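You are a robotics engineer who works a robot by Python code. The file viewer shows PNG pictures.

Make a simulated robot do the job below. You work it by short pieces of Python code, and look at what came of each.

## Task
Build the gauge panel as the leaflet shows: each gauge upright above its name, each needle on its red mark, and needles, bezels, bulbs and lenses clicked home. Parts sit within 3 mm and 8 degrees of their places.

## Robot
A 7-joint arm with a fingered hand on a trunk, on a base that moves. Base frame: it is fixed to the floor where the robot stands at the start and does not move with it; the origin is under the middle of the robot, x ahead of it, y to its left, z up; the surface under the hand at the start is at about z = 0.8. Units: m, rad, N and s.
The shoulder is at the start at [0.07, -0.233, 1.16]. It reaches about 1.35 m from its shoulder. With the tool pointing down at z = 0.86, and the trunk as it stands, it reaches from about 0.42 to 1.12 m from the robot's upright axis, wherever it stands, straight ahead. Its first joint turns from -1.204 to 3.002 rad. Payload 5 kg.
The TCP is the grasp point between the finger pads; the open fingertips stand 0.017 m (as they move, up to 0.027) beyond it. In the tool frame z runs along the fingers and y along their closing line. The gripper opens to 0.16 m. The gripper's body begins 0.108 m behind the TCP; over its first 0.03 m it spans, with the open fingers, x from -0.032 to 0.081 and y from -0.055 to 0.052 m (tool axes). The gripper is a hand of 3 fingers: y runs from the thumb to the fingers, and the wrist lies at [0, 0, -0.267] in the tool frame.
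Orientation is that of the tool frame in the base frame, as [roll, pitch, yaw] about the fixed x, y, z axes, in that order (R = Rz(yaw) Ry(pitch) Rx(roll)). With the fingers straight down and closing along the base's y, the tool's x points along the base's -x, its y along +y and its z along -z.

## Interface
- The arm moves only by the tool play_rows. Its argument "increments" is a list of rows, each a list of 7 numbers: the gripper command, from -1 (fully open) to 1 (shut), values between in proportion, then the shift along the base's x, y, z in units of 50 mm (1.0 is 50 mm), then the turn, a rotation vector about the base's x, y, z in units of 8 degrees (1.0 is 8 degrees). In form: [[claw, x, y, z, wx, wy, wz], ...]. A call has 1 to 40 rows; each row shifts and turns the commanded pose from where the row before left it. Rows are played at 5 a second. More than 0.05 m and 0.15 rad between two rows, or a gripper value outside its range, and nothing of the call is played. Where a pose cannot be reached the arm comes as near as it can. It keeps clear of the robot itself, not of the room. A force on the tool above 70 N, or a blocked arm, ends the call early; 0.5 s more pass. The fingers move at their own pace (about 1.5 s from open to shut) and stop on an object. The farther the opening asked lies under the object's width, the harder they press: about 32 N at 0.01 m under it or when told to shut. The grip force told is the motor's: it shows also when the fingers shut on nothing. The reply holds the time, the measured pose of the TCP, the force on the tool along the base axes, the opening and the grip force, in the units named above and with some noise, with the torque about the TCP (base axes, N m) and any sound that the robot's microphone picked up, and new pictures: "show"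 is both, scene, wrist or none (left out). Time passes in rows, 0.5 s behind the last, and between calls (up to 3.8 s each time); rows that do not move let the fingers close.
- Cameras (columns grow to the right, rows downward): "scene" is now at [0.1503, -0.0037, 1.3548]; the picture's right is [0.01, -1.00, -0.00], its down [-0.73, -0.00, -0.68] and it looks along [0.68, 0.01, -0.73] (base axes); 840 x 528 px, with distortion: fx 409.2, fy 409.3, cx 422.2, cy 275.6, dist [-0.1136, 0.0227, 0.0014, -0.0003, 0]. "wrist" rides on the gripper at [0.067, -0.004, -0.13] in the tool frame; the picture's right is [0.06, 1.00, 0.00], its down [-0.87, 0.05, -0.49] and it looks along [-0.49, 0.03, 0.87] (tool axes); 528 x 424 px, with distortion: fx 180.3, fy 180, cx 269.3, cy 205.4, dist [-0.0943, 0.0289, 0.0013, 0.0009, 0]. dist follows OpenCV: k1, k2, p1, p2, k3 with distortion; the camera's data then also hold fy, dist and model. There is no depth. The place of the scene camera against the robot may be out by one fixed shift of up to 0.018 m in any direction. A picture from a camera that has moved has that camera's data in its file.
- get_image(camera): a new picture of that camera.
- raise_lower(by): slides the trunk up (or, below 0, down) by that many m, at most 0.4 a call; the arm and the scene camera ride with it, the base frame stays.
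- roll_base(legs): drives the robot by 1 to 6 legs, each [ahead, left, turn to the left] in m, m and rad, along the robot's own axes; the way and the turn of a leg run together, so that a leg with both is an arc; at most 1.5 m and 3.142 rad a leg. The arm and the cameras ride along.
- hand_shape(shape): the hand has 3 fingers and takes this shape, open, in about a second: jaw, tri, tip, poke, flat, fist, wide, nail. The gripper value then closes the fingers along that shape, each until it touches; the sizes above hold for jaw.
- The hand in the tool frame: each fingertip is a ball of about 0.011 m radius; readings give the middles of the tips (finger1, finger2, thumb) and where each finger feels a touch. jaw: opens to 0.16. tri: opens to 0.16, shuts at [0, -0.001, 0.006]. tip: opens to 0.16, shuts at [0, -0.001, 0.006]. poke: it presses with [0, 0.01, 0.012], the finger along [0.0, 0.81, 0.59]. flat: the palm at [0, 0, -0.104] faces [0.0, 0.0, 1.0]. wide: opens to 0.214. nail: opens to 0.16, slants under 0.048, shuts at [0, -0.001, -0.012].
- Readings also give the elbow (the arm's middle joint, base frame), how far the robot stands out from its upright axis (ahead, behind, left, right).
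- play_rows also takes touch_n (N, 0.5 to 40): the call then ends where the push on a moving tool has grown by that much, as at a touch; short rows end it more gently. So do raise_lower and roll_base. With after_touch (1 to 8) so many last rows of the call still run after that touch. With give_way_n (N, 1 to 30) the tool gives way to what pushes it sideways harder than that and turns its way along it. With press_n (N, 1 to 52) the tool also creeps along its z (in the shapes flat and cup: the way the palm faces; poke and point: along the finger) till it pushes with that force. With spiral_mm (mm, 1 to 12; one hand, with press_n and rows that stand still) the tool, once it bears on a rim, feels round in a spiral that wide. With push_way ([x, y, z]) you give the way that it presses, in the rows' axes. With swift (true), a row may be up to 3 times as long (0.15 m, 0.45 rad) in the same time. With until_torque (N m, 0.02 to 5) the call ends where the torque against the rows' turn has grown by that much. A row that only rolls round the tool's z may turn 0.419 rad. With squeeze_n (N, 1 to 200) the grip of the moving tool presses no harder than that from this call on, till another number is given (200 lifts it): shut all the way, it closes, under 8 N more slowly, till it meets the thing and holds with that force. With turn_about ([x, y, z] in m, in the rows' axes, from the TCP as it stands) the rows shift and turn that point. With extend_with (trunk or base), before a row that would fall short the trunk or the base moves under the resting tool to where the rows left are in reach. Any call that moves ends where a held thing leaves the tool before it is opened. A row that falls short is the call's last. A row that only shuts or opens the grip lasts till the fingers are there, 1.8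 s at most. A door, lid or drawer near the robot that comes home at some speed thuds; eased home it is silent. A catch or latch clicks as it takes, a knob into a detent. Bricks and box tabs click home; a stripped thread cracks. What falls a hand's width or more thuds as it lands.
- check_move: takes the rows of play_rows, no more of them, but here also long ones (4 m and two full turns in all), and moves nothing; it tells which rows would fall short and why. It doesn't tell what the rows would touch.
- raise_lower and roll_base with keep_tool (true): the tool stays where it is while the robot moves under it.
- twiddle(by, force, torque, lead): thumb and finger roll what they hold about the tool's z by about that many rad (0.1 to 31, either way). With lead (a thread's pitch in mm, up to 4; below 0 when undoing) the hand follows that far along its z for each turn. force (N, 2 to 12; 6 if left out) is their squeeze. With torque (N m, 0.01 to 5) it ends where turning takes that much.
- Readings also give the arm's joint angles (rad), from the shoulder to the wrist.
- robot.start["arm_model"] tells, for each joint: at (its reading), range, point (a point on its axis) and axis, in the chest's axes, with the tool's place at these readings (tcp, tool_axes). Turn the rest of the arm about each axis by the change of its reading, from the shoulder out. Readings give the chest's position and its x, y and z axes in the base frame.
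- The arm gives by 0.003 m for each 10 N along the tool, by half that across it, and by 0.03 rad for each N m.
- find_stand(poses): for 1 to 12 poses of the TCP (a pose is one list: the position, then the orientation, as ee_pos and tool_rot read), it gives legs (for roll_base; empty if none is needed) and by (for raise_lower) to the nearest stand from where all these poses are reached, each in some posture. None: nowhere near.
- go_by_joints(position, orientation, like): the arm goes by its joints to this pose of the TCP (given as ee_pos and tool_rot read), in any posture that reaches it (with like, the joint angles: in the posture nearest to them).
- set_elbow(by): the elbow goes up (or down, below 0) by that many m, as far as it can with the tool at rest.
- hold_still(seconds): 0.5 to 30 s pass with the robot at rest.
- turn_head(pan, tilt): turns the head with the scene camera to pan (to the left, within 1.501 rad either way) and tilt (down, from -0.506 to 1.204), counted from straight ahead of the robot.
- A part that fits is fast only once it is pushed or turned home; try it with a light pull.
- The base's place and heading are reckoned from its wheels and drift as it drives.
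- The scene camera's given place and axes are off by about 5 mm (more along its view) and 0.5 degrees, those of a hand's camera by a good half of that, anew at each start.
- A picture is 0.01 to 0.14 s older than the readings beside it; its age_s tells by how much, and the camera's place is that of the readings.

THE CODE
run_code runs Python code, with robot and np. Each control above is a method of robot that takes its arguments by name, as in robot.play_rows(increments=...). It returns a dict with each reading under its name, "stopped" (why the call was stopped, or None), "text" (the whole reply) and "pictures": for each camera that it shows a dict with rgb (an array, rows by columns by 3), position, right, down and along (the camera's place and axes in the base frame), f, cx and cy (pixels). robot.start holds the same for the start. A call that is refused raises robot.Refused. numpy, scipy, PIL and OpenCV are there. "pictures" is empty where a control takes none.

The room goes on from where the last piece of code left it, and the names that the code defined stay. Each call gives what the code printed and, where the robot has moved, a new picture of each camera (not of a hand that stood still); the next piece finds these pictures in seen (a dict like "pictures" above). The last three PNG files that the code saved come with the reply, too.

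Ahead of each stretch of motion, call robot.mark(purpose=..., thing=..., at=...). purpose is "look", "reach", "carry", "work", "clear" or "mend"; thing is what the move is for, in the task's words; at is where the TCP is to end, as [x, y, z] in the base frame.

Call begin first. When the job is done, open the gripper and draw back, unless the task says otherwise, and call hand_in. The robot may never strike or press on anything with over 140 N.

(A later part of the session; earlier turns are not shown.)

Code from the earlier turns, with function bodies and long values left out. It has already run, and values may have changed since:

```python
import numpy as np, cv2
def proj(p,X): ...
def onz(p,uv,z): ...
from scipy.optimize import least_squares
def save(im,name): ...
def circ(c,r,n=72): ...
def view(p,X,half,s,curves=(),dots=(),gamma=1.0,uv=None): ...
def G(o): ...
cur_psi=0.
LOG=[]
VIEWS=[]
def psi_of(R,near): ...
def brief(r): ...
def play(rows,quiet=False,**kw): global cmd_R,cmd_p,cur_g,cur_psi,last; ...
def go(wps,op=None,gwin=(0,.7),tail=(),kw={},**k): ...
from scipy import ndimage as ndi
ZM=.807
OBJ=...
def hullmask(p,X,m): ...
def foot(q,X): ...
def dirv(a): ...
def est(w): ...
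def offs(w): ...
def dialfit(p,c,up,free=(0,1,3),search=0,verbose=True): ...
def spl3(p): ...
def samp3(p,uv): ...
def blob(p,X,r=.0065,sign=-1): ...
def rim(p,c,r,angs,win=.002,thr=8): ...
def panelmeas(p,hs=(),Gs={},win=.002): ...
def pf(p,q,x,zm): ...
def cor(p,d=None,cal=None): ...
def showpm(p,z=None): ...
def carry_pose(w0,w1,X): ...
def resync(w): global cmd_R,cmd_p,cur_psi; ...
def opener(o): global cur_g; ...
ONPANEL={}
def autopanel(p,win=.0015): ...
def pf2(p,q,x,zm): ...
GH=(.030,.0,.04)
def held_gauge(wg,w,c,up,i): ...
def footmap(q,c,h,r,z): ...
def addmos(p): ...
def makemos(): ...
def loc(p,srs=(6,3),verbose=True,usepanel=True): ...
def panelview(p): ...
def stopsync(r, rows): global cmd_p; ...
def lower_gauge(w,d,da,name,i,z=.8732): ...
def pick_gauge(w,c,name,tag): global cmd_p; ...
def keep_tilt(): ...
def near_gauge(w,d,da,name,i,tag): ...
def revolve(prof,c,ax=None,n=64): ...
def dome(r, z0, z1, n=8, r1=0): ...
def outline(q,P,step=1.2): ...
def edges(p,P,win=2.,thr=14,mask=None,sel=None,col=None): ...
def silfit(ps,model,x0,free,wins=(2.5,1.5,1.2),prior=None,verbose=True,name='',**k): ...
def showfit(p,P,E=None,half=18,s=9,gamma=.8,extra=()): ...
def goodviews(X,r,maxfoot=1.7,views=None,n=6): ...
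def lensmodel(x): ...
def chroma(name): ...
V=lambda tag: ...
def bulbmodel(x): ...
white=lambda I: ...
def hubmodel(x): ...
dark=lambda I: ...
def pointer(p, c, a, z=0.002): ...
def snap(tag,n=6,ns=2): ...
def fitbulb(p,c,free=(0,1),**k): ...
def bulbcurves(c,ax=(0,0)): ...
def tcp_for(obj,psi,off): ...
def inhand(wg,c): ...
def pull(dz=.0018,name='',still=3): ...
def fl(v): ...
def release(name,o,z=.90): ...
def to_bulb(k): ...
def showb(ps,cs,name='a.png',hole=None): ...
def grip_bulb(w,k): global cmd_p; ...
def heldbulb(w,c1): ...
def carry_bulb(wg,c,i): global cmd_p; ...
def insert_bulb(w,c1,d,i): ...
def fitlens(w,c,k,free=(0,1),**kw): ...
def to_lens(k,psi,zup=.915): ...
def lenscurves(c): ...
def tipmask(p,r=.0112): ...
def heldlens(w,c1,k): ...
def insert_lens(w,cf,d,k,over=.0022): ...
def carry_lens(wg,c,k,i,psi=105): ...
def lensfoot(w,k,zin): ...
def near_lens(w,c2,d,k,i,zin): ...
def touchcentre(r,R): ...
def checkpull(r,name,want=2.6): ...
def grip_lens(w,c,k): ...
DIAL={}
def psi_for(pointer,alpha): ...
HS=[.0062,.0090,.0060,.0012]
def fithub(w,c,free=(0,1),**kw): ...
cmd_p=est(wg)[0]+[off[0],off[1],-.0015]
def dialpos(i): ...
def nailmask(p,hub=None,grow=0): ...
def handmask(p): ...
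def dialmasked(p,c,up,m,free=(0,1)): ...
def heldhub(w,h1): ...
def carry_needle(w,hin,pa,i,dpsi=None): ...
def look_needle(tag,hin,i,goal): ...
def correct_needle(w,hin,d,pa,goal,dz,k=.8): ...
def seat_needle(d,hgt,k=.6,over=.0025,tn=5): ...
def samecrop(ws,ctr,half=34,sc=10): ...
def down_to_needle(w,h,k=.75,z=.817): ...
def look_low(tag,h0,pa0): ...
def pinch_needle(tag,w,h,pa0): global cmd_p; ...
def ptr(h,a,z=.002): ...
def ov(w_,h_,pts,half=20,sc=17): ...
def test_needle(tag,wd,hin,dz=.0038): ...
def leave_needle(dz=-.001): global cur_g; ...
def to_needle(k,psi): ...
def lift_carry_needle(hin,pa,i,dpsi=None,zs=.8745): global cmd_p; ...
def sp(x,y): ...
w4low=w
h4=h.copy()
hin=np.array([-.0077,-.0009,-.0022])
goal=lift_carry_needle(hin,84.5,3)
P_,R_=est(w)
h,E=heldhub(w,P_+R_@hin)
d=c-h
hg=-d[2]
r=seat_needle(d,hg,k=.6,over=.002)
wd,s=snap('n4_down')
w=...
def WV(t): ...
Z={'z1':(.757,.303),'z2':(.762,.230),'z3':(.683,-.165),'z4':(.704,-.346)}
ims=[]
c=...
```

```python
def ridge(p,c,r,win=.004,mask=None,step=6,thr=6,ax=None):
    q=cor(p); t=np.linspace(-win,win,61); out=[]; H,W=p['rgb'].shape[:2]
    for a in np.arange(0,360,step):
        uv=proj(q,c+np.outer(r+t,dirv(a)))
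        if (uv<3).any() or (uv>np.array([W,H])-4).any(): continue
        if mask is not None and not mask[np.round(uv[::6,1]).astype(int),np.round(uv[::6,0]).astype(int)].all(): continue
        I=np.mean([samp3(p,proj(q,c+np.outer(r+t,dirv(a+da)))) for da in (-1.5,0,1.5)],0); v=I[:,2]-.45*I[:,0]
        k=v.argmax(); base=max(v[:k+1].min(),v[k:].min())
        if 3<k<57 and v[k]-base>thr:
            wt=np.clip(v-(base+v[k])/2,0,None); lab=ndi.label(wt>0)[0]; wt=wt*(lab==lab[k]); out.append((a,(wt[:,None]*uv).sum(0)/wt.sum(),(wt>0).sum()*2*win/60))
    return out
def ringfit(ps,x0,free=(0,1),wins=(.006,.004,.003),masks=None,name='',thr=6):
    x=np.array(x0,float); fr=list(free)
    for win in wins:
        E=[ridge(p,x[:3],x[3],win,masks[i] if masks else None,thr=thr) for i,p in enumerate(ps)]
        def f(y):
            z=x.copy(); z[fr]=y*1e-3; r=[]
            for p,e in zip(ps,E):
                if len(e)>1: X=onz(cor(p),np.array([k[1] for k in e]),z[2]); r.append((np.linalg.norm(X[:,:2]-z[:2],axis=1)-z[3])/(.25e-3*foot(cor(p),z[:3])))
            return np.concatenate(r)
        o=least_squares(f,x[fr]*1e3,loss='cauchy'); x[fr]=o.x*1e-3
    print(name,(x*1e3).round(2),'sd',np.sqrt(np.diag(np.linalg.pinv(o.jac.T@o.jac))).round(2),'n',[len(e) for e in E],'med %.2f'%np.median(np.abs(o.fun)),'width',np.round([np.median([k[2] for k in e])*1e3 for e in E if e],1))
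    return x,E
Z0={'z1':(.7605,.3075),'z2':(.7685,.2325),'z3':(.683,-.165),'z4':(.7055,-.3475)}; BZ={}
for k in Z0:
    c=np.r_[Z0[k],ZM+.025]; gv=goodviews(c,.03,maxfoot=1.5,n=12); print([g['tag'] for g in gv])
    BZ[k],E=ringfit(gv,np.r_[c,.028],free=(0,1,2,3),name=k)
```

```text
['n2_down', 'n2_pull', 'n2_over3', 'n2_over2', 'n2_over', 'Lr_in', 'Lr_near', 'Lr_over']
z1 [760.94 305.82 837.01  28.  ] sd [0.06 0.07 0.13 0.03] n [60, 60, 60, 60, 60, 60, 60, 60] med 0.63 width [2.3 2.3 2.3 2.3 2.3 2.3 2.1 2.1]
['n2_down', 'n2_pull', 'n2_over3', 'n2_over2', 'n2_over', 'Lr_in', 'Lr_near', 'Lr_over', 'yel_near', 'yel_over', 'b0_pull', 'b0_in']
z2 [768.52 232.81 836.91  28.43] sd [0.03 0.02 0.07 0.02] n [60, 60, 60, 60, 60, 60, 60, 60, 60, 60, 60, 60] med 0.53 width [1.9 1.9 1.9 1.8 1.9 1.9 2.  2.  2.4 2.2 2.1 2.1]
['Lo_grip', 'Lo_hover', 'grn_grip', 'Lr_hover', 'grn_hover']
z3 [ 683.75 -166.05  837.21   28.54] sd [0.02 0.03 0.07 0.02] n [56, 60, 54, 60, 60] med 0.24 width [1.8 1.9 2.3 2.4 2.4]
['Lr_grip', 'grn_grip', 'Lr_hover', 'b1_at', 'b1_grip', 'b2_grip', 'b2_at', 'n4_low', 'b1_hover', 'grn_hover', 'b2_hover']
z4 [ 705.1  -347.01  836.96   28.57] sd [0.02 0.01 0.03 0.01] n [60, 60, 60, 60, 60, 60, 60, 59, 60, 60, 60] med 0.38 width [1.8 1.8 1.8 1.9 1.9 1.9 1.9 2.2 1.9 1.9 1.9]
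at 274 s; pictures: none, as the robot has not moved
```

```python
ims=[]
for w_,s_ in VIEWS[1:18]:
    P_,R_=est(w_); print(w_['tag'],w_['r'].get('shape'),w_['r']['finger_gap'],round(psi_of(R_,90)),P_.round(3),w_['r']['fingertips'])
for t in ('blu_hover','wht_grip','yel_hover','grn_hover'):
    w_,s_=[v for v in VIEWS if v[0]['tag']==t][-1]; P_,R_=est(w_)
    cur=[P_+np.array([tp+u*np.array([0,np.sign(tp[1])*.03*.58,-.03]) for u in np.linspace(0,2,9)])@R_.T for tp in np.array(w_['r']['fingertips'])]
    ims.append(view(cor(s_),P_+[0,0,.03],56,6,curves=cur,gamma=.6))
save(np.vstack([np.hstack(ims[:2]),np.hstack(ims[2:])]),'a.png')
```

```text
blu_hover jaw 0.0748 -60 [ 0.759 -0.099  0.906] [[0.0149, 0.0472, 0.0058], [-0.0156, 0.0479, 0.0059], [-0.0008, -0.0498, 0.0052]]
blu_grip jaw 0.0444 -60 [ 0.76 -0.1   0.85] [[0.0144, 0.033, 0.0064], [-0.0153, 0.0332, 0.006], [0.0, -0.033, 0.0039]]
blu_over jaw 0.0442 132 [0.632 0.115 0.908] [[0.0152, 0.0306, 0.0056], [-0.0156, 0.0315, 0.0063], [0.0, -0.033, 0.0039]]
blu_in jaw 0.044 132 [0.636 0.116 0.872] [[0.0152, 0.0306, 0.0056], [-0.0156, 0.0315, 0.0063], [0.0001, -0.0328, 0.0047]]
wht_hover jaw 0.0697 125 [0.767 0.148 0.893] [[0.0151, 0.0452, 0.0061], [-0.0152, 0.0454, 0.0057], [-0.0004, -0.0465, 0.0046]]
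wht_grip jaw 0.0466 125 [0.769 0.144 0.853] [[0.0149, 0.0295, 0.0061], [-0.0149, 0.0324, 0.006], [-0.0005, -0.0372, 0.0046]]
wht_over jaw 0.0456 -36 [0.668 0.26  0.906] [[0.0144, 0.028, 0.0066], [-0.0153, 0.0317, 0.0059], [-0.0001, -0.0357, 0.0042]]
wht_near jaw 0.0456 -36 [0.666 0.266 0.898] [[0.0144, 0.028, 0.0066], [-0.0153, 0.0317, 0.0059], [-0.0001, -0.0357, 0.0042]]
yel_hover jaw 0.07 -75 [ 0.534 -0.334  0.891] [[0.0149, 0.0454, 0.0059], [-0.0149, 0.0459, 0.0068], [-0.0001, -0.0477, 0.0043]]
yel_grip jaw 0.0466 -75 [ 0.531 -0.331  0.852] [[0.0145, 0.0293, 0.0056], [-0.0149, 0.031, 0.006], [0.0, -0.036, 0.0048]]
yel_over jaw 0.0439 109 [0.651 0.191 0.903] [[0.0147, 0.0278, 0.0061], [-0.015, 0.0297, 0.0063], [0.0, -0.0363, 0.0046]]
yel_near jaw 0.0439 110 [0.649 0.187 0.897] [[0.0147, 0.0278, 0.0061], [-0.015, 0.0297, 0.0063], [0.0, -0.0363, 0.0046]]
yel_stop jaw 0.0439 110 [0.651 0.186 0.891] [[0.0147, 0.0278, 0.0061], [-0.015, 0.0297, 0.0063], [0.0, -0.0363, 0.0046]]
grn_hover jaw 0.0633 106 [ 0.726 -0.252  0.886] [[0.0145, 0.0414, 0.0056], [-0.0155, 0.0416, 0.0059], [0.0002, -0.0427, 0.0055]]
grn_grip jaw 0.0447 106 [ 0.726 -0.252  0.851] [[0.0142, 0.0334, 0.006], [-0.0155, 0.0327, 0.0058], [0.0002, -0.0331, 0.0049]]
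grn_over jaw 0.0445 62 [0.621 0.039 0.901] [[0.0142, 0.0334, 0.006], [-0.0155, 0.0327, 0.0058], [0.0002, -0.0331, 0.0049]]
grn_rel jaw 0.0578 62 [0.621 0.041 0.872] [[0.0149, 0.0409, 0.0064], [-0.0152, 0.0398, 0.0065], [0.0001, -0.0403, 0.0047]]
at 274 s; pictures: a.png
```

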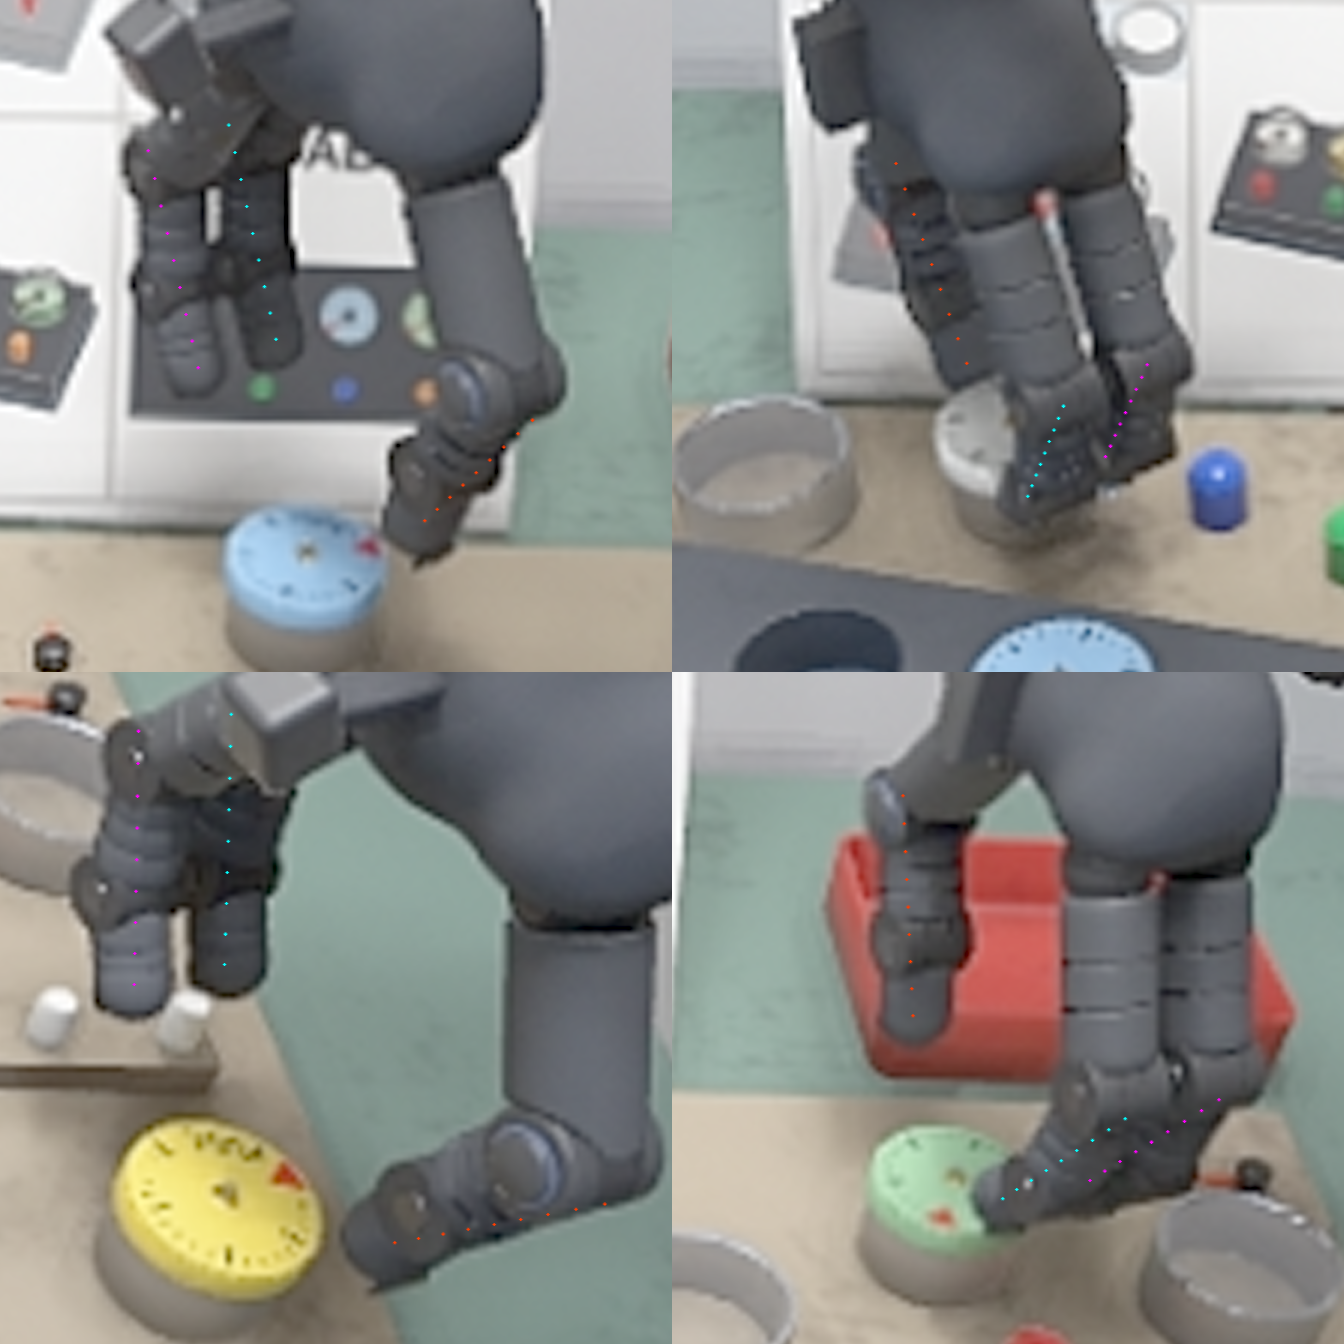

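```python
print([l[1] for l in LOG if 'squeeze_n' in l[1]])
for k in BZ: BZ[k][2]=.837; BZ[k][3]=.0285; OBJ[k]=(BZ[k][0],BZ[k][1],.031,.026)
robot.mark(purpose='clear',thing='needle',at=fl([cmd_p[0],cmd_p[1],.915]))
g=G(.014); play([[1,0,0,-.0022/.05,0,0,0],[g,0,0,0,0,0,0]])
ZIN=(0,.001); ZG=.8375
t=tcp_for(BZ['z3'][:3],120,ZIN)
robot.mark(purpose='reach',thing='bezel',at=fl([t[0],t[1],ZG]))
go([((cmd_p[0],cmd_p[1],.92),cur_psi),((t[0],t[1],.92),120),((t[0],t[1],.888),120)],op=.16,gwin=(.3,1.),rc=[.025,.03],v=.04,ease=2.5)
last=robot.hand_shape(shape='jaw'); cur_g=-1.; brief(last)
w,s=snap('z3_hover'); loc(w); print(offs(w))
x,E=ringfit([w],BZ['z3'],masks=[handmask(w)],name='z3'); print(inhand(w,x[:3]))
cs=[]
for i in range(4): cs.append(view(cor(s),dialpos(i),20,8.5))
save(np.hstack(cs),'a.png')
```

```text
[{'squeeze_n': 14}, {'squeeze_n': 11}, {'squeeze_n': 12}, {'squeeze_n': 12}, {'squeeze_n': 8}, {'squeeze_n': 6}, {'squeeze_n': 6}, {'squeeze_n': 6}, {'squeeze_n': 6}, {'squeeze_n': 8}, {'squeeze_n': 8}, {'squeeze_n': 8}, {'squeeze_n': 8}, {'squeeze_n': 5, 'press_n': 3}, {'squeeze_n': 5, 'press_n': 3}, {'squeeze_n': 5, 'press_n': 3}, {'squeeze_n': 5, 'press_n': 3}, {'squeeze_n': 5, 'press_n': 3}]
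t 274.9 pos [0.6262 0.0379 0.8626] err mm [-0.4 -0.3 -0.6] psi 166.88 tilt [0.02 0.23] F [0.2, -0.4, -0.5] M [0.01, -0.04, 0.02] gap 0.0133 ff 0.1 stop None
    fingertips: [[0.0155, 0.0171, -0.0117], [-0.015, 0.0159, -0.0106], [-0.0006, -0.0191, -0.0131]] | joint angles: [2.0, 0.29, -1.957, 2.028, -1.162, 0.257, -1.203] | joints allow a turn about the tool's z of: [4.189, -1.92]
t 277.6 pos [ 0.6841 -0.165   0.8874] err mm [-0.5  0.5 -0.6] psi 119.73 tilt [-0.02 -0.31] F [0.0, -0.3, -0.1] M [0.01, -0.02, 0.01] gap 0.1178 ff 0.0 stop None
    fingertips: [[0.0148, 0.0732, 0.0072], [-0.0146, 0.0747, 0.0071], [-0.0005, -0.075, 0.0051]] | joint angles: [2.086, 0.609, -2.084, 2.035, -1.206, 0.276, -0.721] | joints allow a turn about the tool's z of: [3.665, -2.269]
t 278.6 pos [ 0.6842 -0.1647  0.8875] err mm [-0.4  0.8 -0.5] psi 119.84 tilt [-0.02 -0.31] F [0.8, 0.0, 0.6] M [0.0, 0.0, -0.04] gap 0.1597 ff 0.0 stop None
    fingertips: [[0.0152, 0.0919, 0.0053], [-0.0156, 0.0901, 0.0063], [-0.0005, -0.0913, 0.0053]] | joint angles: [2.086, 0.609, -2.084, 2.035, -1.206, 0.276, -0.723]
loc z3_hover d [-0.09 -0.52  0.7  -0.1  -0.92 -2.11] n mat/text/holes 205 0 0 med res 0.22 sd [0.07 0.07 0.06]
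(array([ 0.0006, -0.0007,  0.0002]), np.float64(0.20201111223242663), array([ 0.0611, -0.175 ]))
z3 [ 683.69 -165.96  837.     28.5 ] sd [0.07 0.07] n [48] med 0.26 width [2.2]
[0.0008 0.001  0.0508]
at 279 s; pictures: scene, wrist, a.png
```

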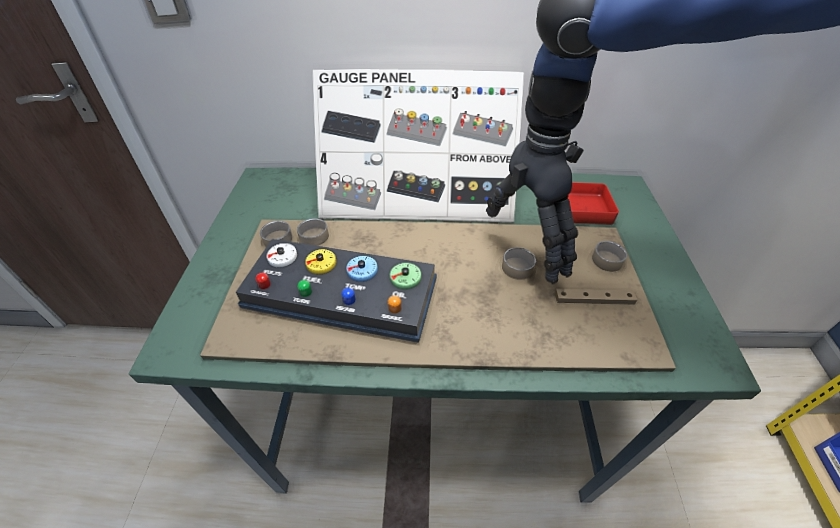

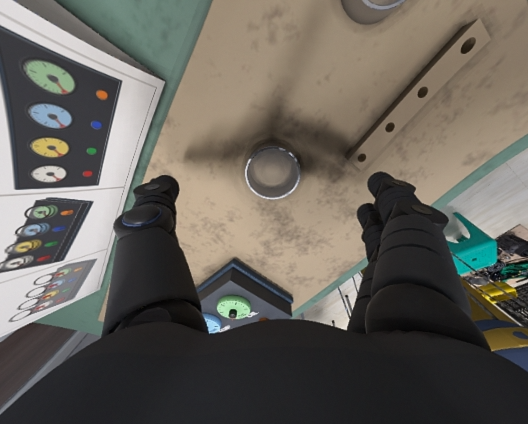

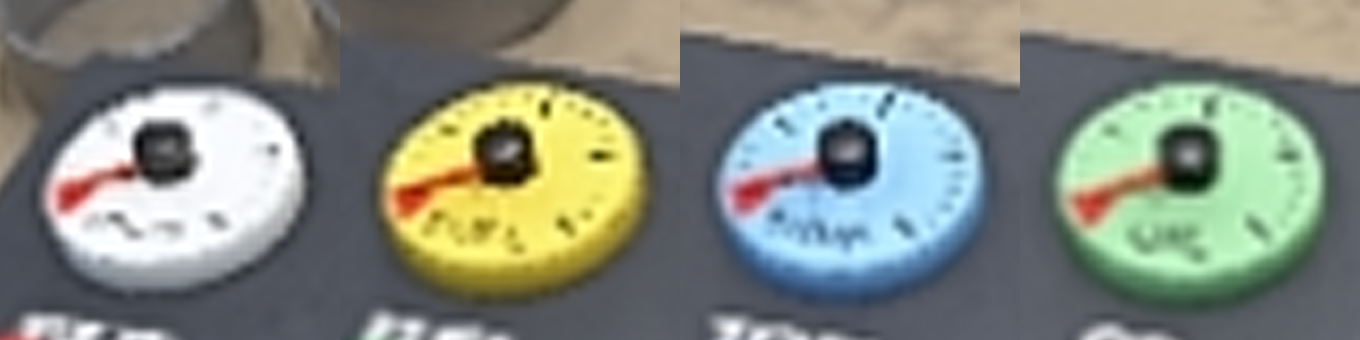

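```python
ZH=(.031,-.002,.026)
def grip_bezel(tag,w,x,op=.064,k=.6,v=.012,gwin=(0,.6),sq=12):
    P_,R_=est(w); t=tcp_for(x[:3],psi_of(R_,cur_psi),ZIN); d=t-P_; print('needed',d[:2]*1e3)
    X,Y=cmd_p[:2]+k*d[:2]; zc=ZG+(cmd_p[2]-P_[2])*.3
    robot.mark(purpose='reach',thing='bezel',at=fl([X,Y,ZG]))
    go([((X,Y,(cmd_p[2]+zc)/2),cur_psi),((X,Y,zc),cur_psi)],op=op,gwin=gwin,rc=.008,v=v,ease=2,tilt=keep_tilt())
    r=play([[1,0,0,0,0,0,0]],squeeze_n=sq)
    return look_grip(tag,x)
def look_grip(tag,x):
    w,s=snap(tag); w['held']=ZH; loc(w); print(offs(w))
    y,E=ringfit([w],x,masks=[tipmask(w)],name='bezel'); zin=inhand(w,y[:3]); print('in hand',zin,'touch centre',touchcentre(last,.0295))
    save(np.hstack([view(cor(w),y[:3],68,5,curves=[circ(y[:3],.0285,40)],gamma=.7),view(cor(s),y[:3],48,680/96,gamma=.7)[:680,:680]]),'a.png')
    return w,zin
w,zin=grip_bezel('z3_grip',w,x)
```

```text
needed [ 0.5743 -0.5994]
t 280.5 pos [ 0.6858 -0.1664  0.8384] err mm [ 0.8 -0.5  0.8] psi 119.84 tilt [-0.02 -0.31] F [0.0, -0.6, -0.1] M [0.0, 0.04, 0.0] gap 0.0702 ff 0.0 stop None
    fingertips: [[0.0147, 0.0431, 0.0062], [-0.0154, 0.0425, 0.0066], [0.0001, -0.0504, 0.0045]] | joint angles: [2.016, 0.606, -2.101, 2.028, -1.178, 0.202, -0.724] | joints allow a turn about the tool's z of: [3.665, -2.269]
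t 281.7 pos [ 0.6859 -0.1664  0.8379] err mm [ 0.9 -0.5  0.3] psi 119.84 tilt [-0.02 -0.31] F [-0.5, 0.2, 0.1] M [0.01, 0.05, -0.01] gap 0.0514 ff 12.2 stop None
    mean force: [0.04, 0.34, 0.33] | fingertips: [[0.0144, 0.0348, 0.0055], [-0.0145, 0.0351, 0.0052], [0.0003, -0.0381, 0.0057]] | touch: [[0.0103, 0.0267, 0.006], [-0.0119, 0.0273, 0.0059], [-0.0014, -0.0299, 0.0053]] | joint angles: [2.016, 0.606, -2.101, 2.028, -1.178, 0.201, -0.724] | joints allow a turn about the tool's z of: [3.665, -2.269]
loc z3_grip d [ 0.02 -0.23  0.87  2.14  0.53 -0.93] n mat/text/holes 137 0 0 med res 0.23 sd [0.07 0.09 0.06]
(array([-0.    ,  0.0001, -0.0007]), np.float64(0.19370618805888284), array([ 0.0511, -0.1784]))
bezel [ 684.71 -165.21  837.     28.5 ] sd [0.11 0.07] n [29] med 0.38 width [2.]
in hand [-0.0008 -0.0001  0.0013] touch centre [-0.0015 -0.0003]
at 282 s; pictures: scene, wrist, a.png
```

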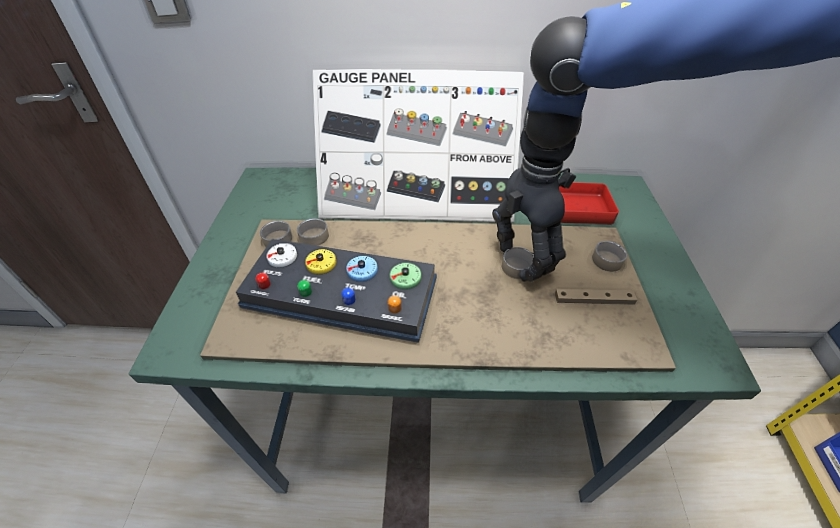

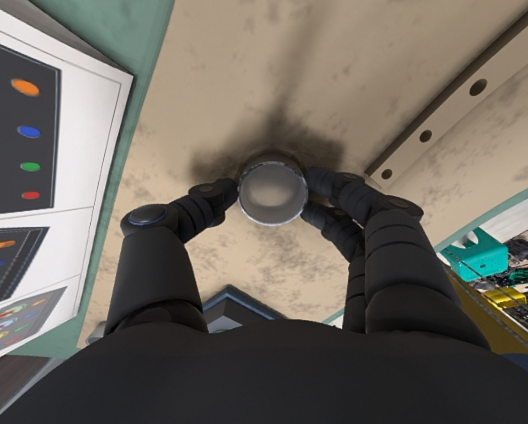

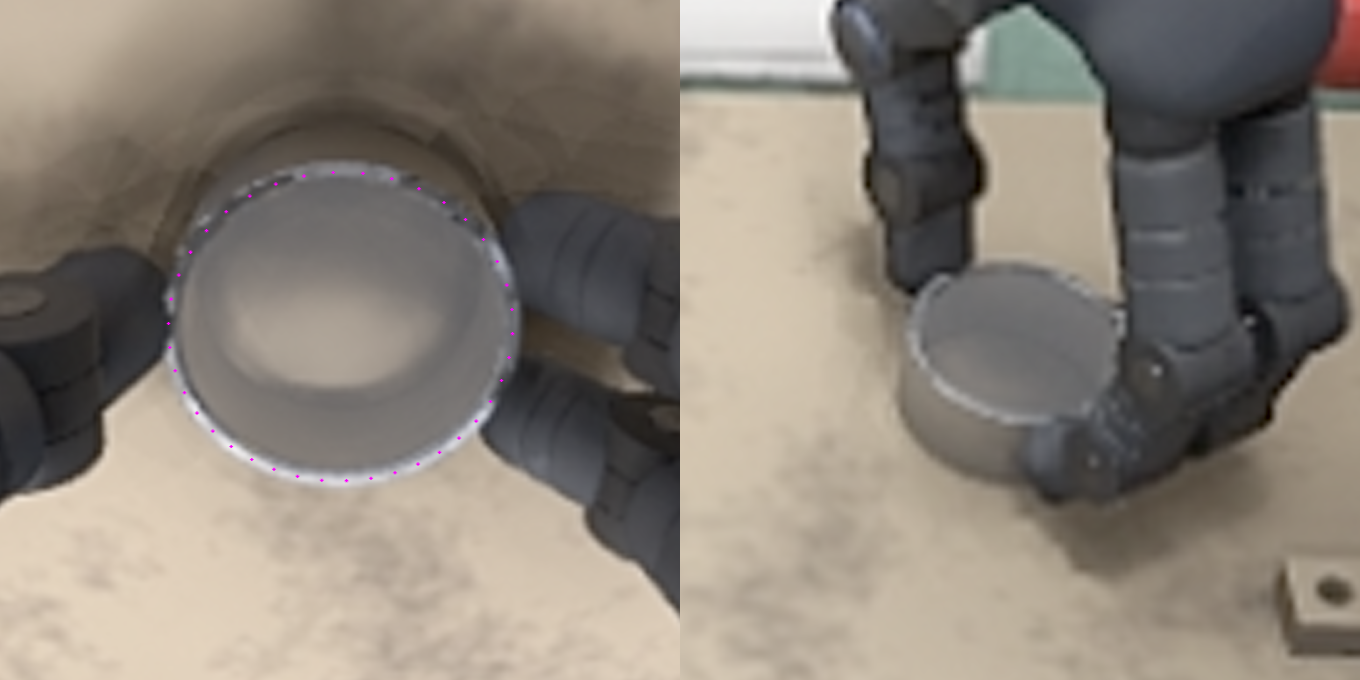

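```python
def carry_bezel(zin,i,psi=77.8,zs=.8975):
    t=tcp_for(dialpos(i),psi,zin)
    robot.mark(purpose='carry',thing='bezel',at=fl([t[0],t[1],.88]))
    go([((cmd_p[0],cmd_p[1],.935),cur_psi),((t[0],t[1],.935),psi),((t[0],t[1],zs),psi)],rc=[.03,.02],v=.038,ease=2.5,tilt=keep_tilt())
def look_bezel(tag,zin,i):
    w,s=snap(tag); w['held']=ZH; loc(w); print(offs(w)); P_,R_=est(w)
    x0=np.r_[P_+R_@zin,.0285]; y,E=ringfit([w],x0,wins=(.003,.003),masks=[tipmask(w)],name='bezel')
    y2,E=ringfit([w],y,free=(0,1,2),wins=(.003,),masks=[tipmask(w)],name='free z')
    c=dialpos(i); d=c-y[:3]; print('in hand',inhand(w,y[:3]),'bottom above face mm %.1f'%((y[2]-.0242-c[2])*1e3),'shift',d[:2]*1e3); d[2]=0
    b=y[:3]-[0,0,.0242]
    save(np.hstack([view(cor(w),y[:3]-[0,0,.012],56,680/112,curves=[circ(y[:3],.0285,40),circ(b,.0295,40),circ(c,.0229,40)],gamma=.7)[:680,:680],view(cor(s),y[:3]-[0,0,.012],48,680/96,gamma=.7)[:680,:680]]),'a.png')
    return w,y,d
OBJ.pop('z3'); carry_bezel(zin,3); w,y,d=look_bezel('z3_over',zin,3)
```

```text
t 284.6 pos [0.6167 0.0402 0.8966] err mm [-1.8  0.3 -0.9] psi 77.61 tilt [0.02 0.09] F [0.6, 0.5, -0.1] M [0.03, -0.02, 0.0] gap 0.0514 ff 11.8 stop None
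    fingertips: [[0.0153, 0.0344, 0.0069], [-0.0145, 0.0351, 0.0052], [0.0003, -0.0381, 0.0057]] | touch: [[0.011, 0.0267, 0.0061], [-0.0122, 0.0265, 0.006], [-0.0002, -0.03, 0.0045]] | joint angles: [2.005, 0.307, -1.881, 2.046, -1.229, 0.286, 0.368] | joints allow a turn about the tool's z of: [2.618, -3.491]
loc z3_over d [-0.85 -0.37 -0.95 -1.1  -1.33 -2.05] n mat/text/holes 125 9 0 med res 0.37 sd [0.1  0.09 0.03]
(array([0.0017, 0.001 , 0.0008]), np.float64(0.289775983963537), array([0.0654, 0.0329]))
bezel [616.9   39.63 895.41  28.5 ] sd [0.11 0.07] n [32] med 0.31 width [1.8]
free z [616.81  39.22 896.91  28.5 ] sd [0.09 0.11 0.27] n [32] med 0.19 width [1.8]
in hand [-0.0007  0.0001  0.0013] bottom above face mm 5.3 shift [1.9339 1.0446]
at 285 s; pictures: scene, wrist, a.png
```

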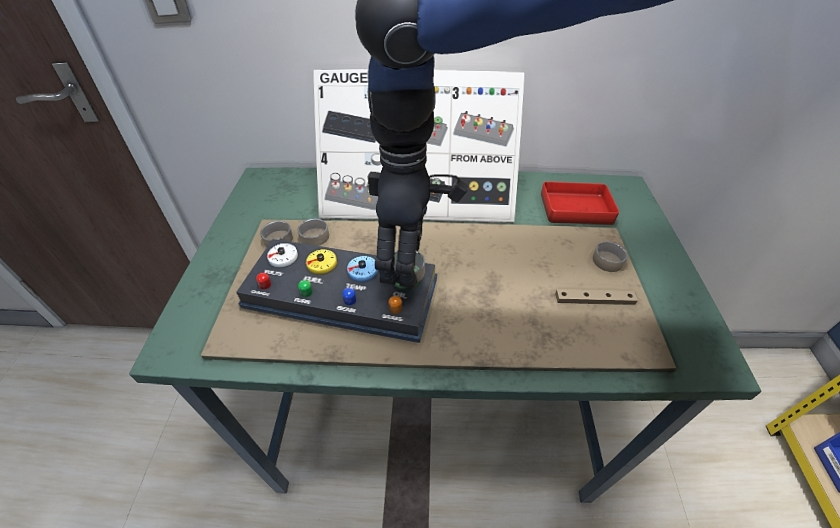

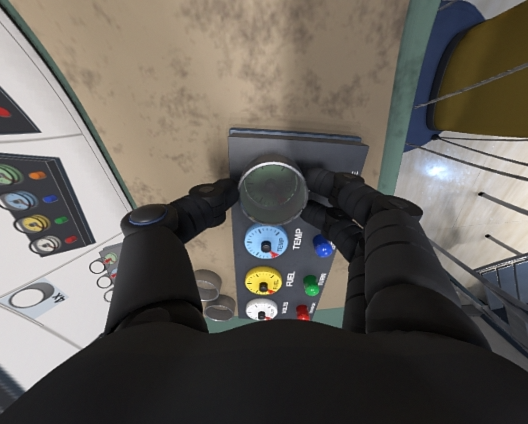

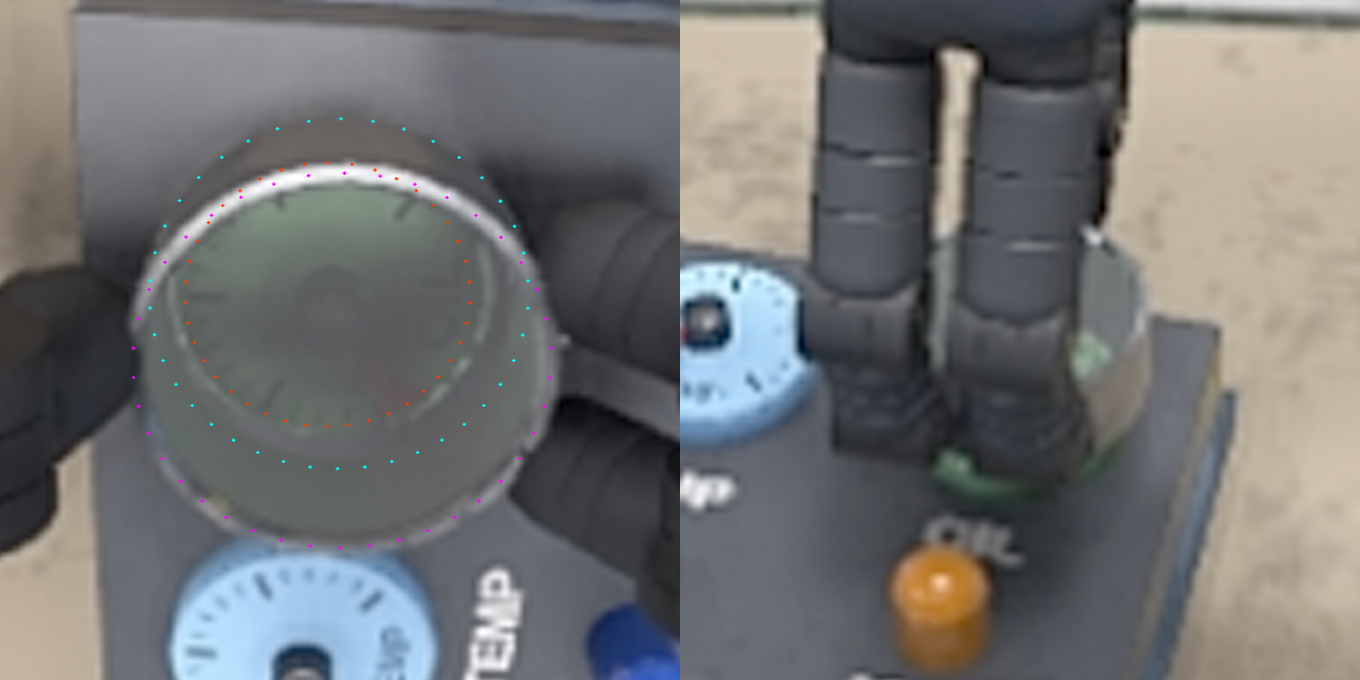

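```python
def glassmask(w,y,r=.0255):
    m=np.ones(w['rgb'].shape[:2],np.uint8); hullmask(cor(w),circ(y[:3],r,48),m); return 1-m
def pointer2(p,c,a,z=.002,r0=.008,r1=.015):
    q=cor(p); rr=np.arange(r0,r1,.0005)
    for it in range(3):
        tt=np.linspace(-.004,.004,41); X=np.array(c)+[0,0,z]+rr[:,None,None]*dirv(a)+tt[None,:,None]*dirv(a+90)
        I=samp3(p,proj(q,X.reshape(-1,3))).reshape(len(rr),len(tt),3).clip(0); v=np.log((I[...,0]+10)/(I[...,1]+10)); v=v-np.percentile(v,25,axis=1)[:,None]
        mx=v.max(1); wt=np.clip(v-.4*mx[:,None],0,None); t=(wt*tt).sum(1)/(wt.sum(1)+1e-9); ok=mx>.15
        if ok.sum()<3: return np.nan
        a=a+np.degrees((t*rr*mx*ok).sum()/(rr*rr*mx*ok).sum())
    return a
c,u,sc=dialmasked(w,dialpos(3),DIAL[3][2],glassmask(w,y),free=(0,1,3)); print('OIL',c,u)
for i in range(3):
    for t in ('n4_over','n4_down','n3_over','z3_over'):
        w_=WV(t)
        if i==2 and t!='z3_over': continue
        c_,u_,_,sc_=dialfit(w_,dialpos(i),DIAL[i][2],verbose=False); print(i,t,((c_-dialpos(i))*1e3).round(1),'up %.1f'%u_,'score %.2f'%sc_,'pointer-mark %.1f'%(pointer2(w_,c_,u_+125,r0=.010,r1=.016)-u_-125))
s=VIEWS[-3][1]; print(s['tag']); loc(s)
for i in range(4): print(i,'scene pointer',pointer2(s,dialpos(i),113,r0=.009,r1=.016))
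```

```text
dial (masked) shift mm [-0.45 -0.27  0.   -0.07] score 0.85 seen 73%
OIL [0.6184 0.0404 0.8659] -10.730642382788636
0 n4_over [ 0.5 -1.5  0. ] up -11.3 score 0.48 pointer-mark 4.1
0 n4_down [ 1.4 -1.8  0. ] up -13.1 score 0.38 pointer-mark nan
0 n3_over [ 0.9 -0.7  0. ] up -12.9 score 0.71 pointer-mark 2.8
0 z3_over [ 1.6 -0.4  0. ] up -14.0 score 0.40 pointer-mark 8.1
1 n4_over [ 0.7 -1.   0. ] up -11.8 score 0.87 pointer-mark 1.2
1 n4_down [ 0.7 -1.2  0. ] up -11.8 score 0.83 pointer-mark 2.2
1 n3_over [ 0.4 -0.8  0. ] up -11.8 score 0.91 pointer-mark 0.6
1 z3_over [ 0.2 -1.2  0. ] up -11.7 score 0.82 pointer-mark -0.2
2 z3_over [ 0.4 -0.7  0. ] up -15.1 score 0.96 pointer-mark -1.4
z3_hover
loc z3_hover d [ 0.15  0.24  0.09 -0.33  0.17 -0.25] n mat/text/holes 303 0 0 med res 0.26 sd [0.18 0.2  0.14]
0 scene pointer 108.91091747053218
1 scene pointer 112.49465095178972
2 scene pointer 107.90453241768321
3 scene pointer 115.56878723174174
at 285 s; pictures: none, as the robot has not moved
```

```python
def seat_bezel(d,hgt,k=.7,over=.004,tn=9):
    tot=hgt+.0117+over
    robot.mark(purpose='work',thing='bezel',at=fl(cmd_p+[k*d[0],k*d[1],-tot]))
    zs=[.001,.002]; 
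    while sum(zs)<tot-.008: zs.append(.003)
    n=int(np.ceil((tot-sum(zs))/.002)); zs+=[(tot-sum(zs))/n]*n
    rows=[[cur_g,(k*d[0]/.05*f),(k*d[1]/.05*f),-z/.05,0,0,0] for z,f in zip(zs,[.65,.35]+[0]*30)]
    return play(rows,touch_n=tn)
r=seat_bezel(np.array([.0015,.001]),.0053)
wd,y,d=look_bezel('z3_down',zin,3)
if r['stopped']: cmd_p[2]=est(wd)[0][2]
```

```text
t 287.3 pos [0.6201 0.0416 0.8796] err mm [0.5 1.  3.1] psi 77.56 tilt [ 0.09 -0.11] F [-4.1, -4.7, 1.4] M [0.01, 0.11, 0.01] gap 0.0513 ff 12.0 stop stopped in row 10: the force on the tool changed by as much as was asked; the commanded pose now lies on the row's line, as far along as the tool got
    fingertips: [[0.0152, 0.0351, 0.0066], [-0.0145, 0.0351, 0.0052], [0.0003, -0.0383, 0.003]] | touch: [[0.0109, 0.0282, 0.0059], [-0.0124, 0.0285, 0.0054], [-0.0005, -0.0295, 0.0042]] | joint angles: [1.991, 0.297, -1.904, 2.039, -1.211, 0.262, 0.367] | joints allow a turn about the tool's z of: [2.618, -3.491] | heard: snap | stopped in row 10: the force on the tool changed by as much as was asked; the commanded pose now lies on the row's line, as far along as the tool got
loc z3_down d [ 0.37  0.45  0.04  0.07 -2.91 -0.87] n mat/text/holes 114 12 0 med res 0.48 sd [0.08 0.08 0.03]
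(array([ 0.0001, -0.0001, -0.0029]), np.float64(0.18746179926966988), array([ 0.0498, -0.1328]))
bezel [619.4   41.8  878.11  28.5 ] sd [0.1  0.09] n [41] med 0.84 width [1.8]
free z [618.96  40.93 879.59  28.5 ] sd [0.11 0.11 0.22] n [41] med 0.33 width [1.9]
in hand [-0.0011  0.0003  0.0013] bottom above face mm -12.0 shift [-0.5674 -1.1325]
at 287 s; pictures: scene, wrist, a.png
```

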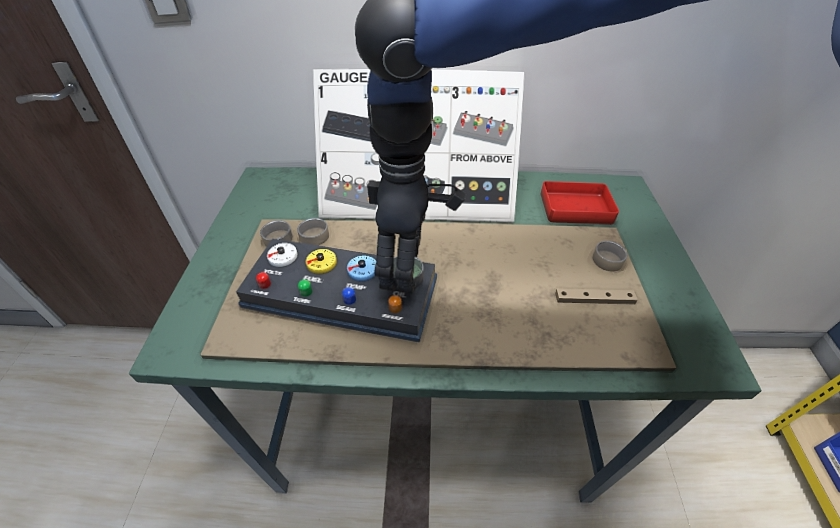

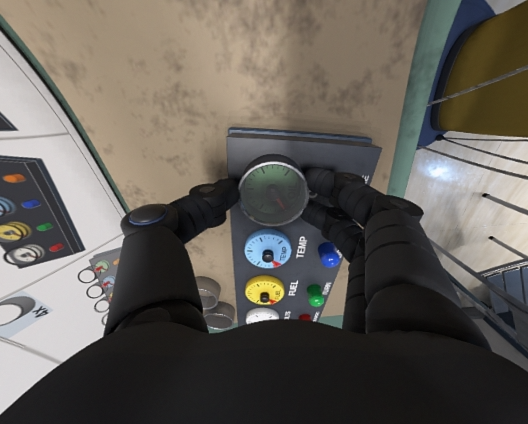

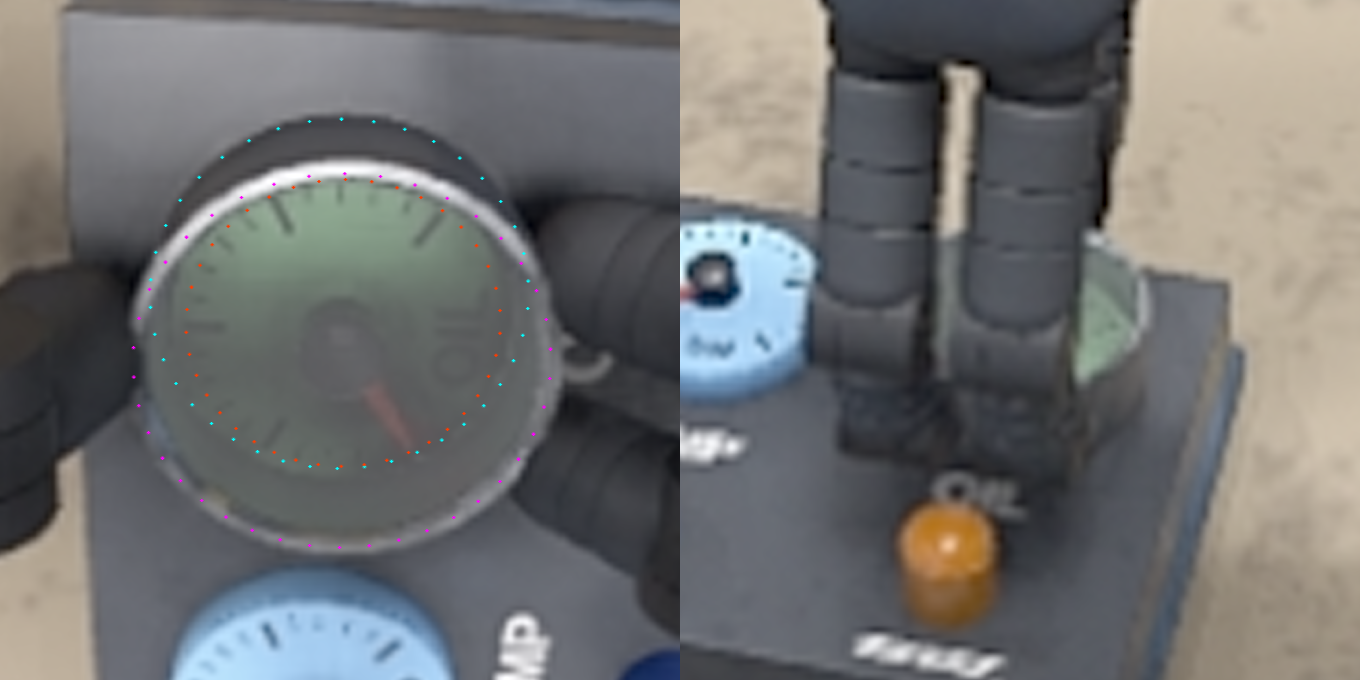

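```python
def test_bezel(tag,r,wd,zin,dz=None):
    F=np.array(r['wrist_force']); lat=np.clip(F[:2]/4500,-.0015,.0015)*(np.hypot(*F[:2])>2)
    dz=dz or .0017+max(F[2],0)/2200
    robot.mark(purpose='work',thing='bezel',at=fl(cmd_p+np.r_[lat,dz]))
    r=play([[cur_g,lat[0]/.1,lat[1]/.1,dz/.1,0,0,0]]*2+[[cur_g,0,0,0,0,0,0]]*3)
    w,s=snap(tag); w['held']=ZH; loc(w); print(offs(w),'rose',(est(w)[0]-est(wd)[0])*1e3)
    P_,R_=est(wd); save(samecrop([wd,w],P_+R_@(zin+[0,0,.01]),56,6),'a.png'); return w,r
w,r2=test_bezel('z3_pull',r,wd,zin)
```

```text
t 288.4 pos [0.6196 0.0412 0.8791] err mm [ 0.9  1.7 -2.6] psi 77.55 tilt [ 0.14 -0.18] F [1.8, 2.4, -1.9] M [0.02, 0.05, 0.0] gap 0.0514 ff 12.4 stop None
    mean force: [0.96, 1.5, -1.72] | fingertips: [[0.0143, 0.0339, 0.0062], [-0.0145, 0.0351, 0.0052], [-0.0003, -0.0387, 0.0052]] | touch: [[0.0115, 0.0267, 0.0059], [-0.0124, 0.0264, 0.0053], [-0.0007, -0.0301, 0.0057]] | joint angles: [1.991, 0.3, -1.902, 2.046, -1.21, 0.258, 0.372] | joints allow a turn about the tool's z of: [2.618, -3.491]
loc z3_pull d [ 0.41  0.41 -0.38 -0.63 -2.22 -1.12] n mat/text/holes 114 12 0 med res 0.53 sd [0.08 0.08 0.03]
(array([-0.0001, -0.0008,  0.0019]), np.float64(0.21994214827473968), array([ 0.1272, -0.3139])) rose [-0.7217 -0.3726  0.4114]
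at 288 s; pictures: scene, wrist, a.png
```

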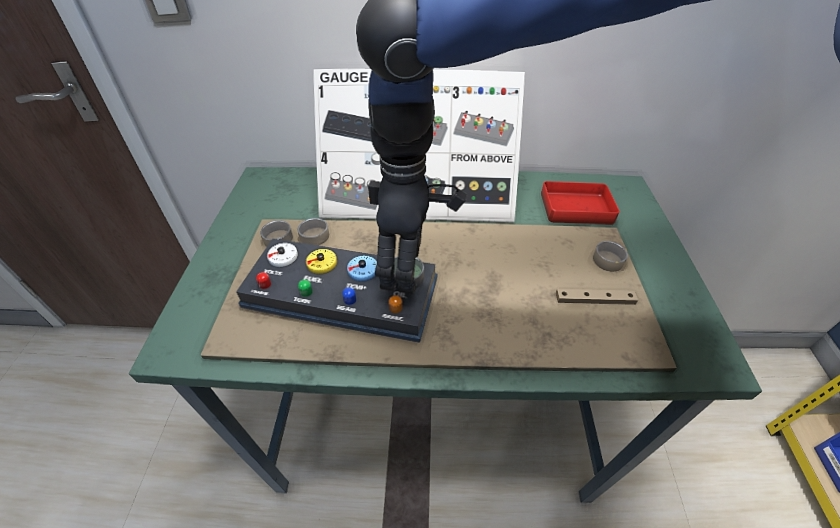

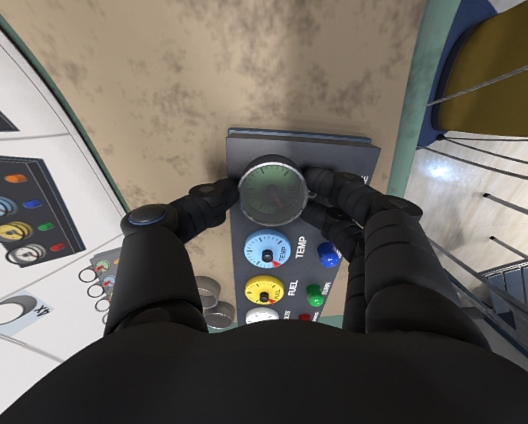

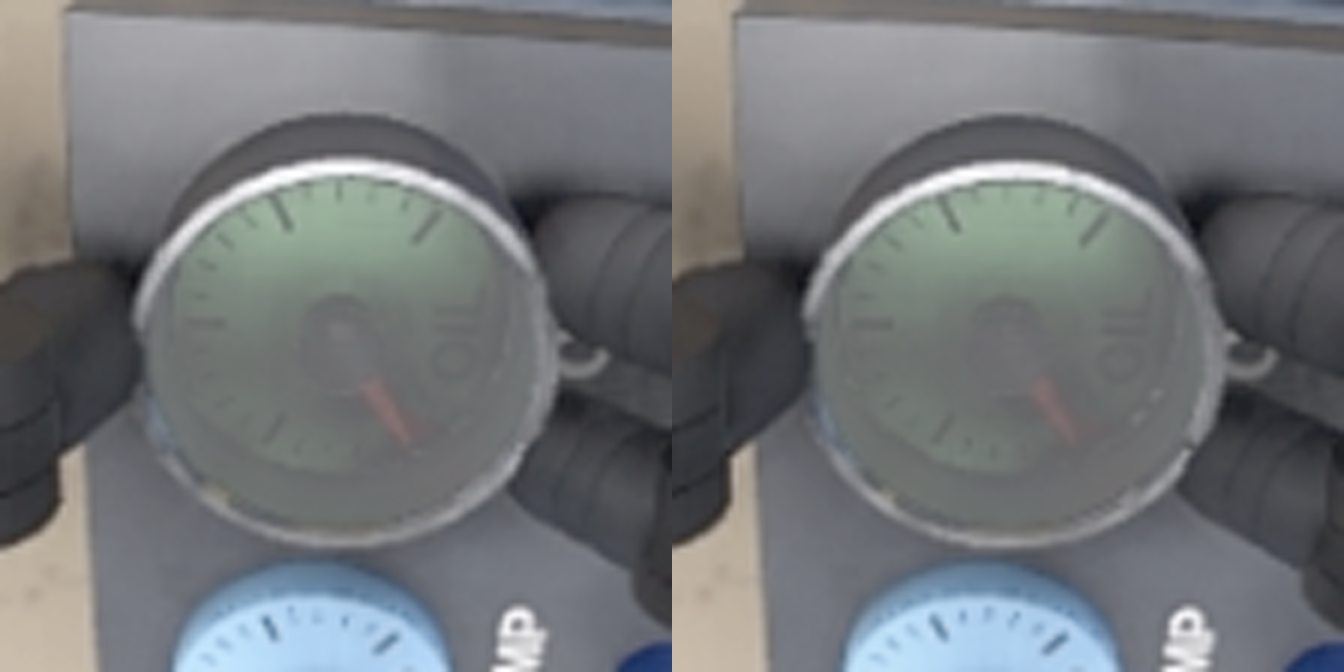

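```python
def leave_bezel(op=.064):
    global cur_g
    robot.mark(purpose='clear',thing='bezel',at=fl([cmd_p[0],cmd_p[1],.93]))
    cur_g=G(op); play([[cur_g,0,0,-.001/.05,0,0,0]])
leave_bezel(); ONPANEL[3]=.026 if isinstance(ONPANEL,dict) else None
t=tcp_for(BZ['z4'][:3],77.8,(0,0))
robot.mark(purpose='reach',thing='bezel',at=fl([t[0],t[1],ZG]))
r=go([((cmd_p[0],cmd_p[1],.935),cur_psi),((t[0],t[1],.915),77.8),((t[0],t[1],ZG),77.8)],op=.068,gwin=(.3,.6),rc=[.022,.04],v=.04,ease=3.5)
w,s=snap('z4_at'); loc(w); print(offs(w))
x,E=ringfit([w],BZ['z4'],masks=[tipmask(w)],name='z4'); print(inhand(w,x[:3]))
save(view(cor(s),dialpos(3),40,8),'a.png')
```

```text
t 289.1 pos [0.6196 0.0409 0.8792] err mm [ 0.9  1.4 -1.5] psi 77.55 tilt [ 0.14 -0.18] F [1.0, 0.8, 0.0] M [-0.02, -0.01, 0.02] gap 0.0562 ff 0.1 stop None
    fingertips: [[0.0148, 0.0379, 0.0063], [-0.0151, 0.0369, 0.0065], [0.0, -0.0416, 0.0042]] | joint angles: [1.991, 0.298, -1.902, 2.044, -1.211, 0.258, 0.372] | joints allow a turn about the tool's z of: [2.618, -3.491]
t 293.2 pos [ 0.7056 -0.3482  0.8364] err mm [ 0.5 -1.2 -1.1] psi 77.55 tilt [ 0.08 -0.17] F [-0.7, 0.4, 0.0] M [0.01, -0.01, -0.01] gap 0.067 ff 0.0 stop None
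    fingertips: [[0.0141, 0.044, 0.0059], [-0.0156, 0.0438, 0.0055], [0.0004, -0.046, 0.0051]] | joint angles: [2.094, 0.855, -2.239, 1.962, -1.206, 0.204, -0.323] | joints allow a turn about the tool's z of: [3.316, -2.618]
loc z4_at d [-0.98 -0.82  0.4  -1.23  1.1  -1.92] n mat/text/holes 28 0 0 med res 0.38 sd [0.28 0.17 0.18]
(array([-0.    ,  0.0012,  0.0009]), np.float64(0.19071104377192682), array([ 0.0955, -0.2819]))
z4 [ 705.04 -346.9   837.     28.5 ] sd [0.07 0.07] n [51] med 0.52 width [1.9]
[-0.0013  0.0004 -0.0004]
at 293 s; pictures: scene, wrist, a.png
```

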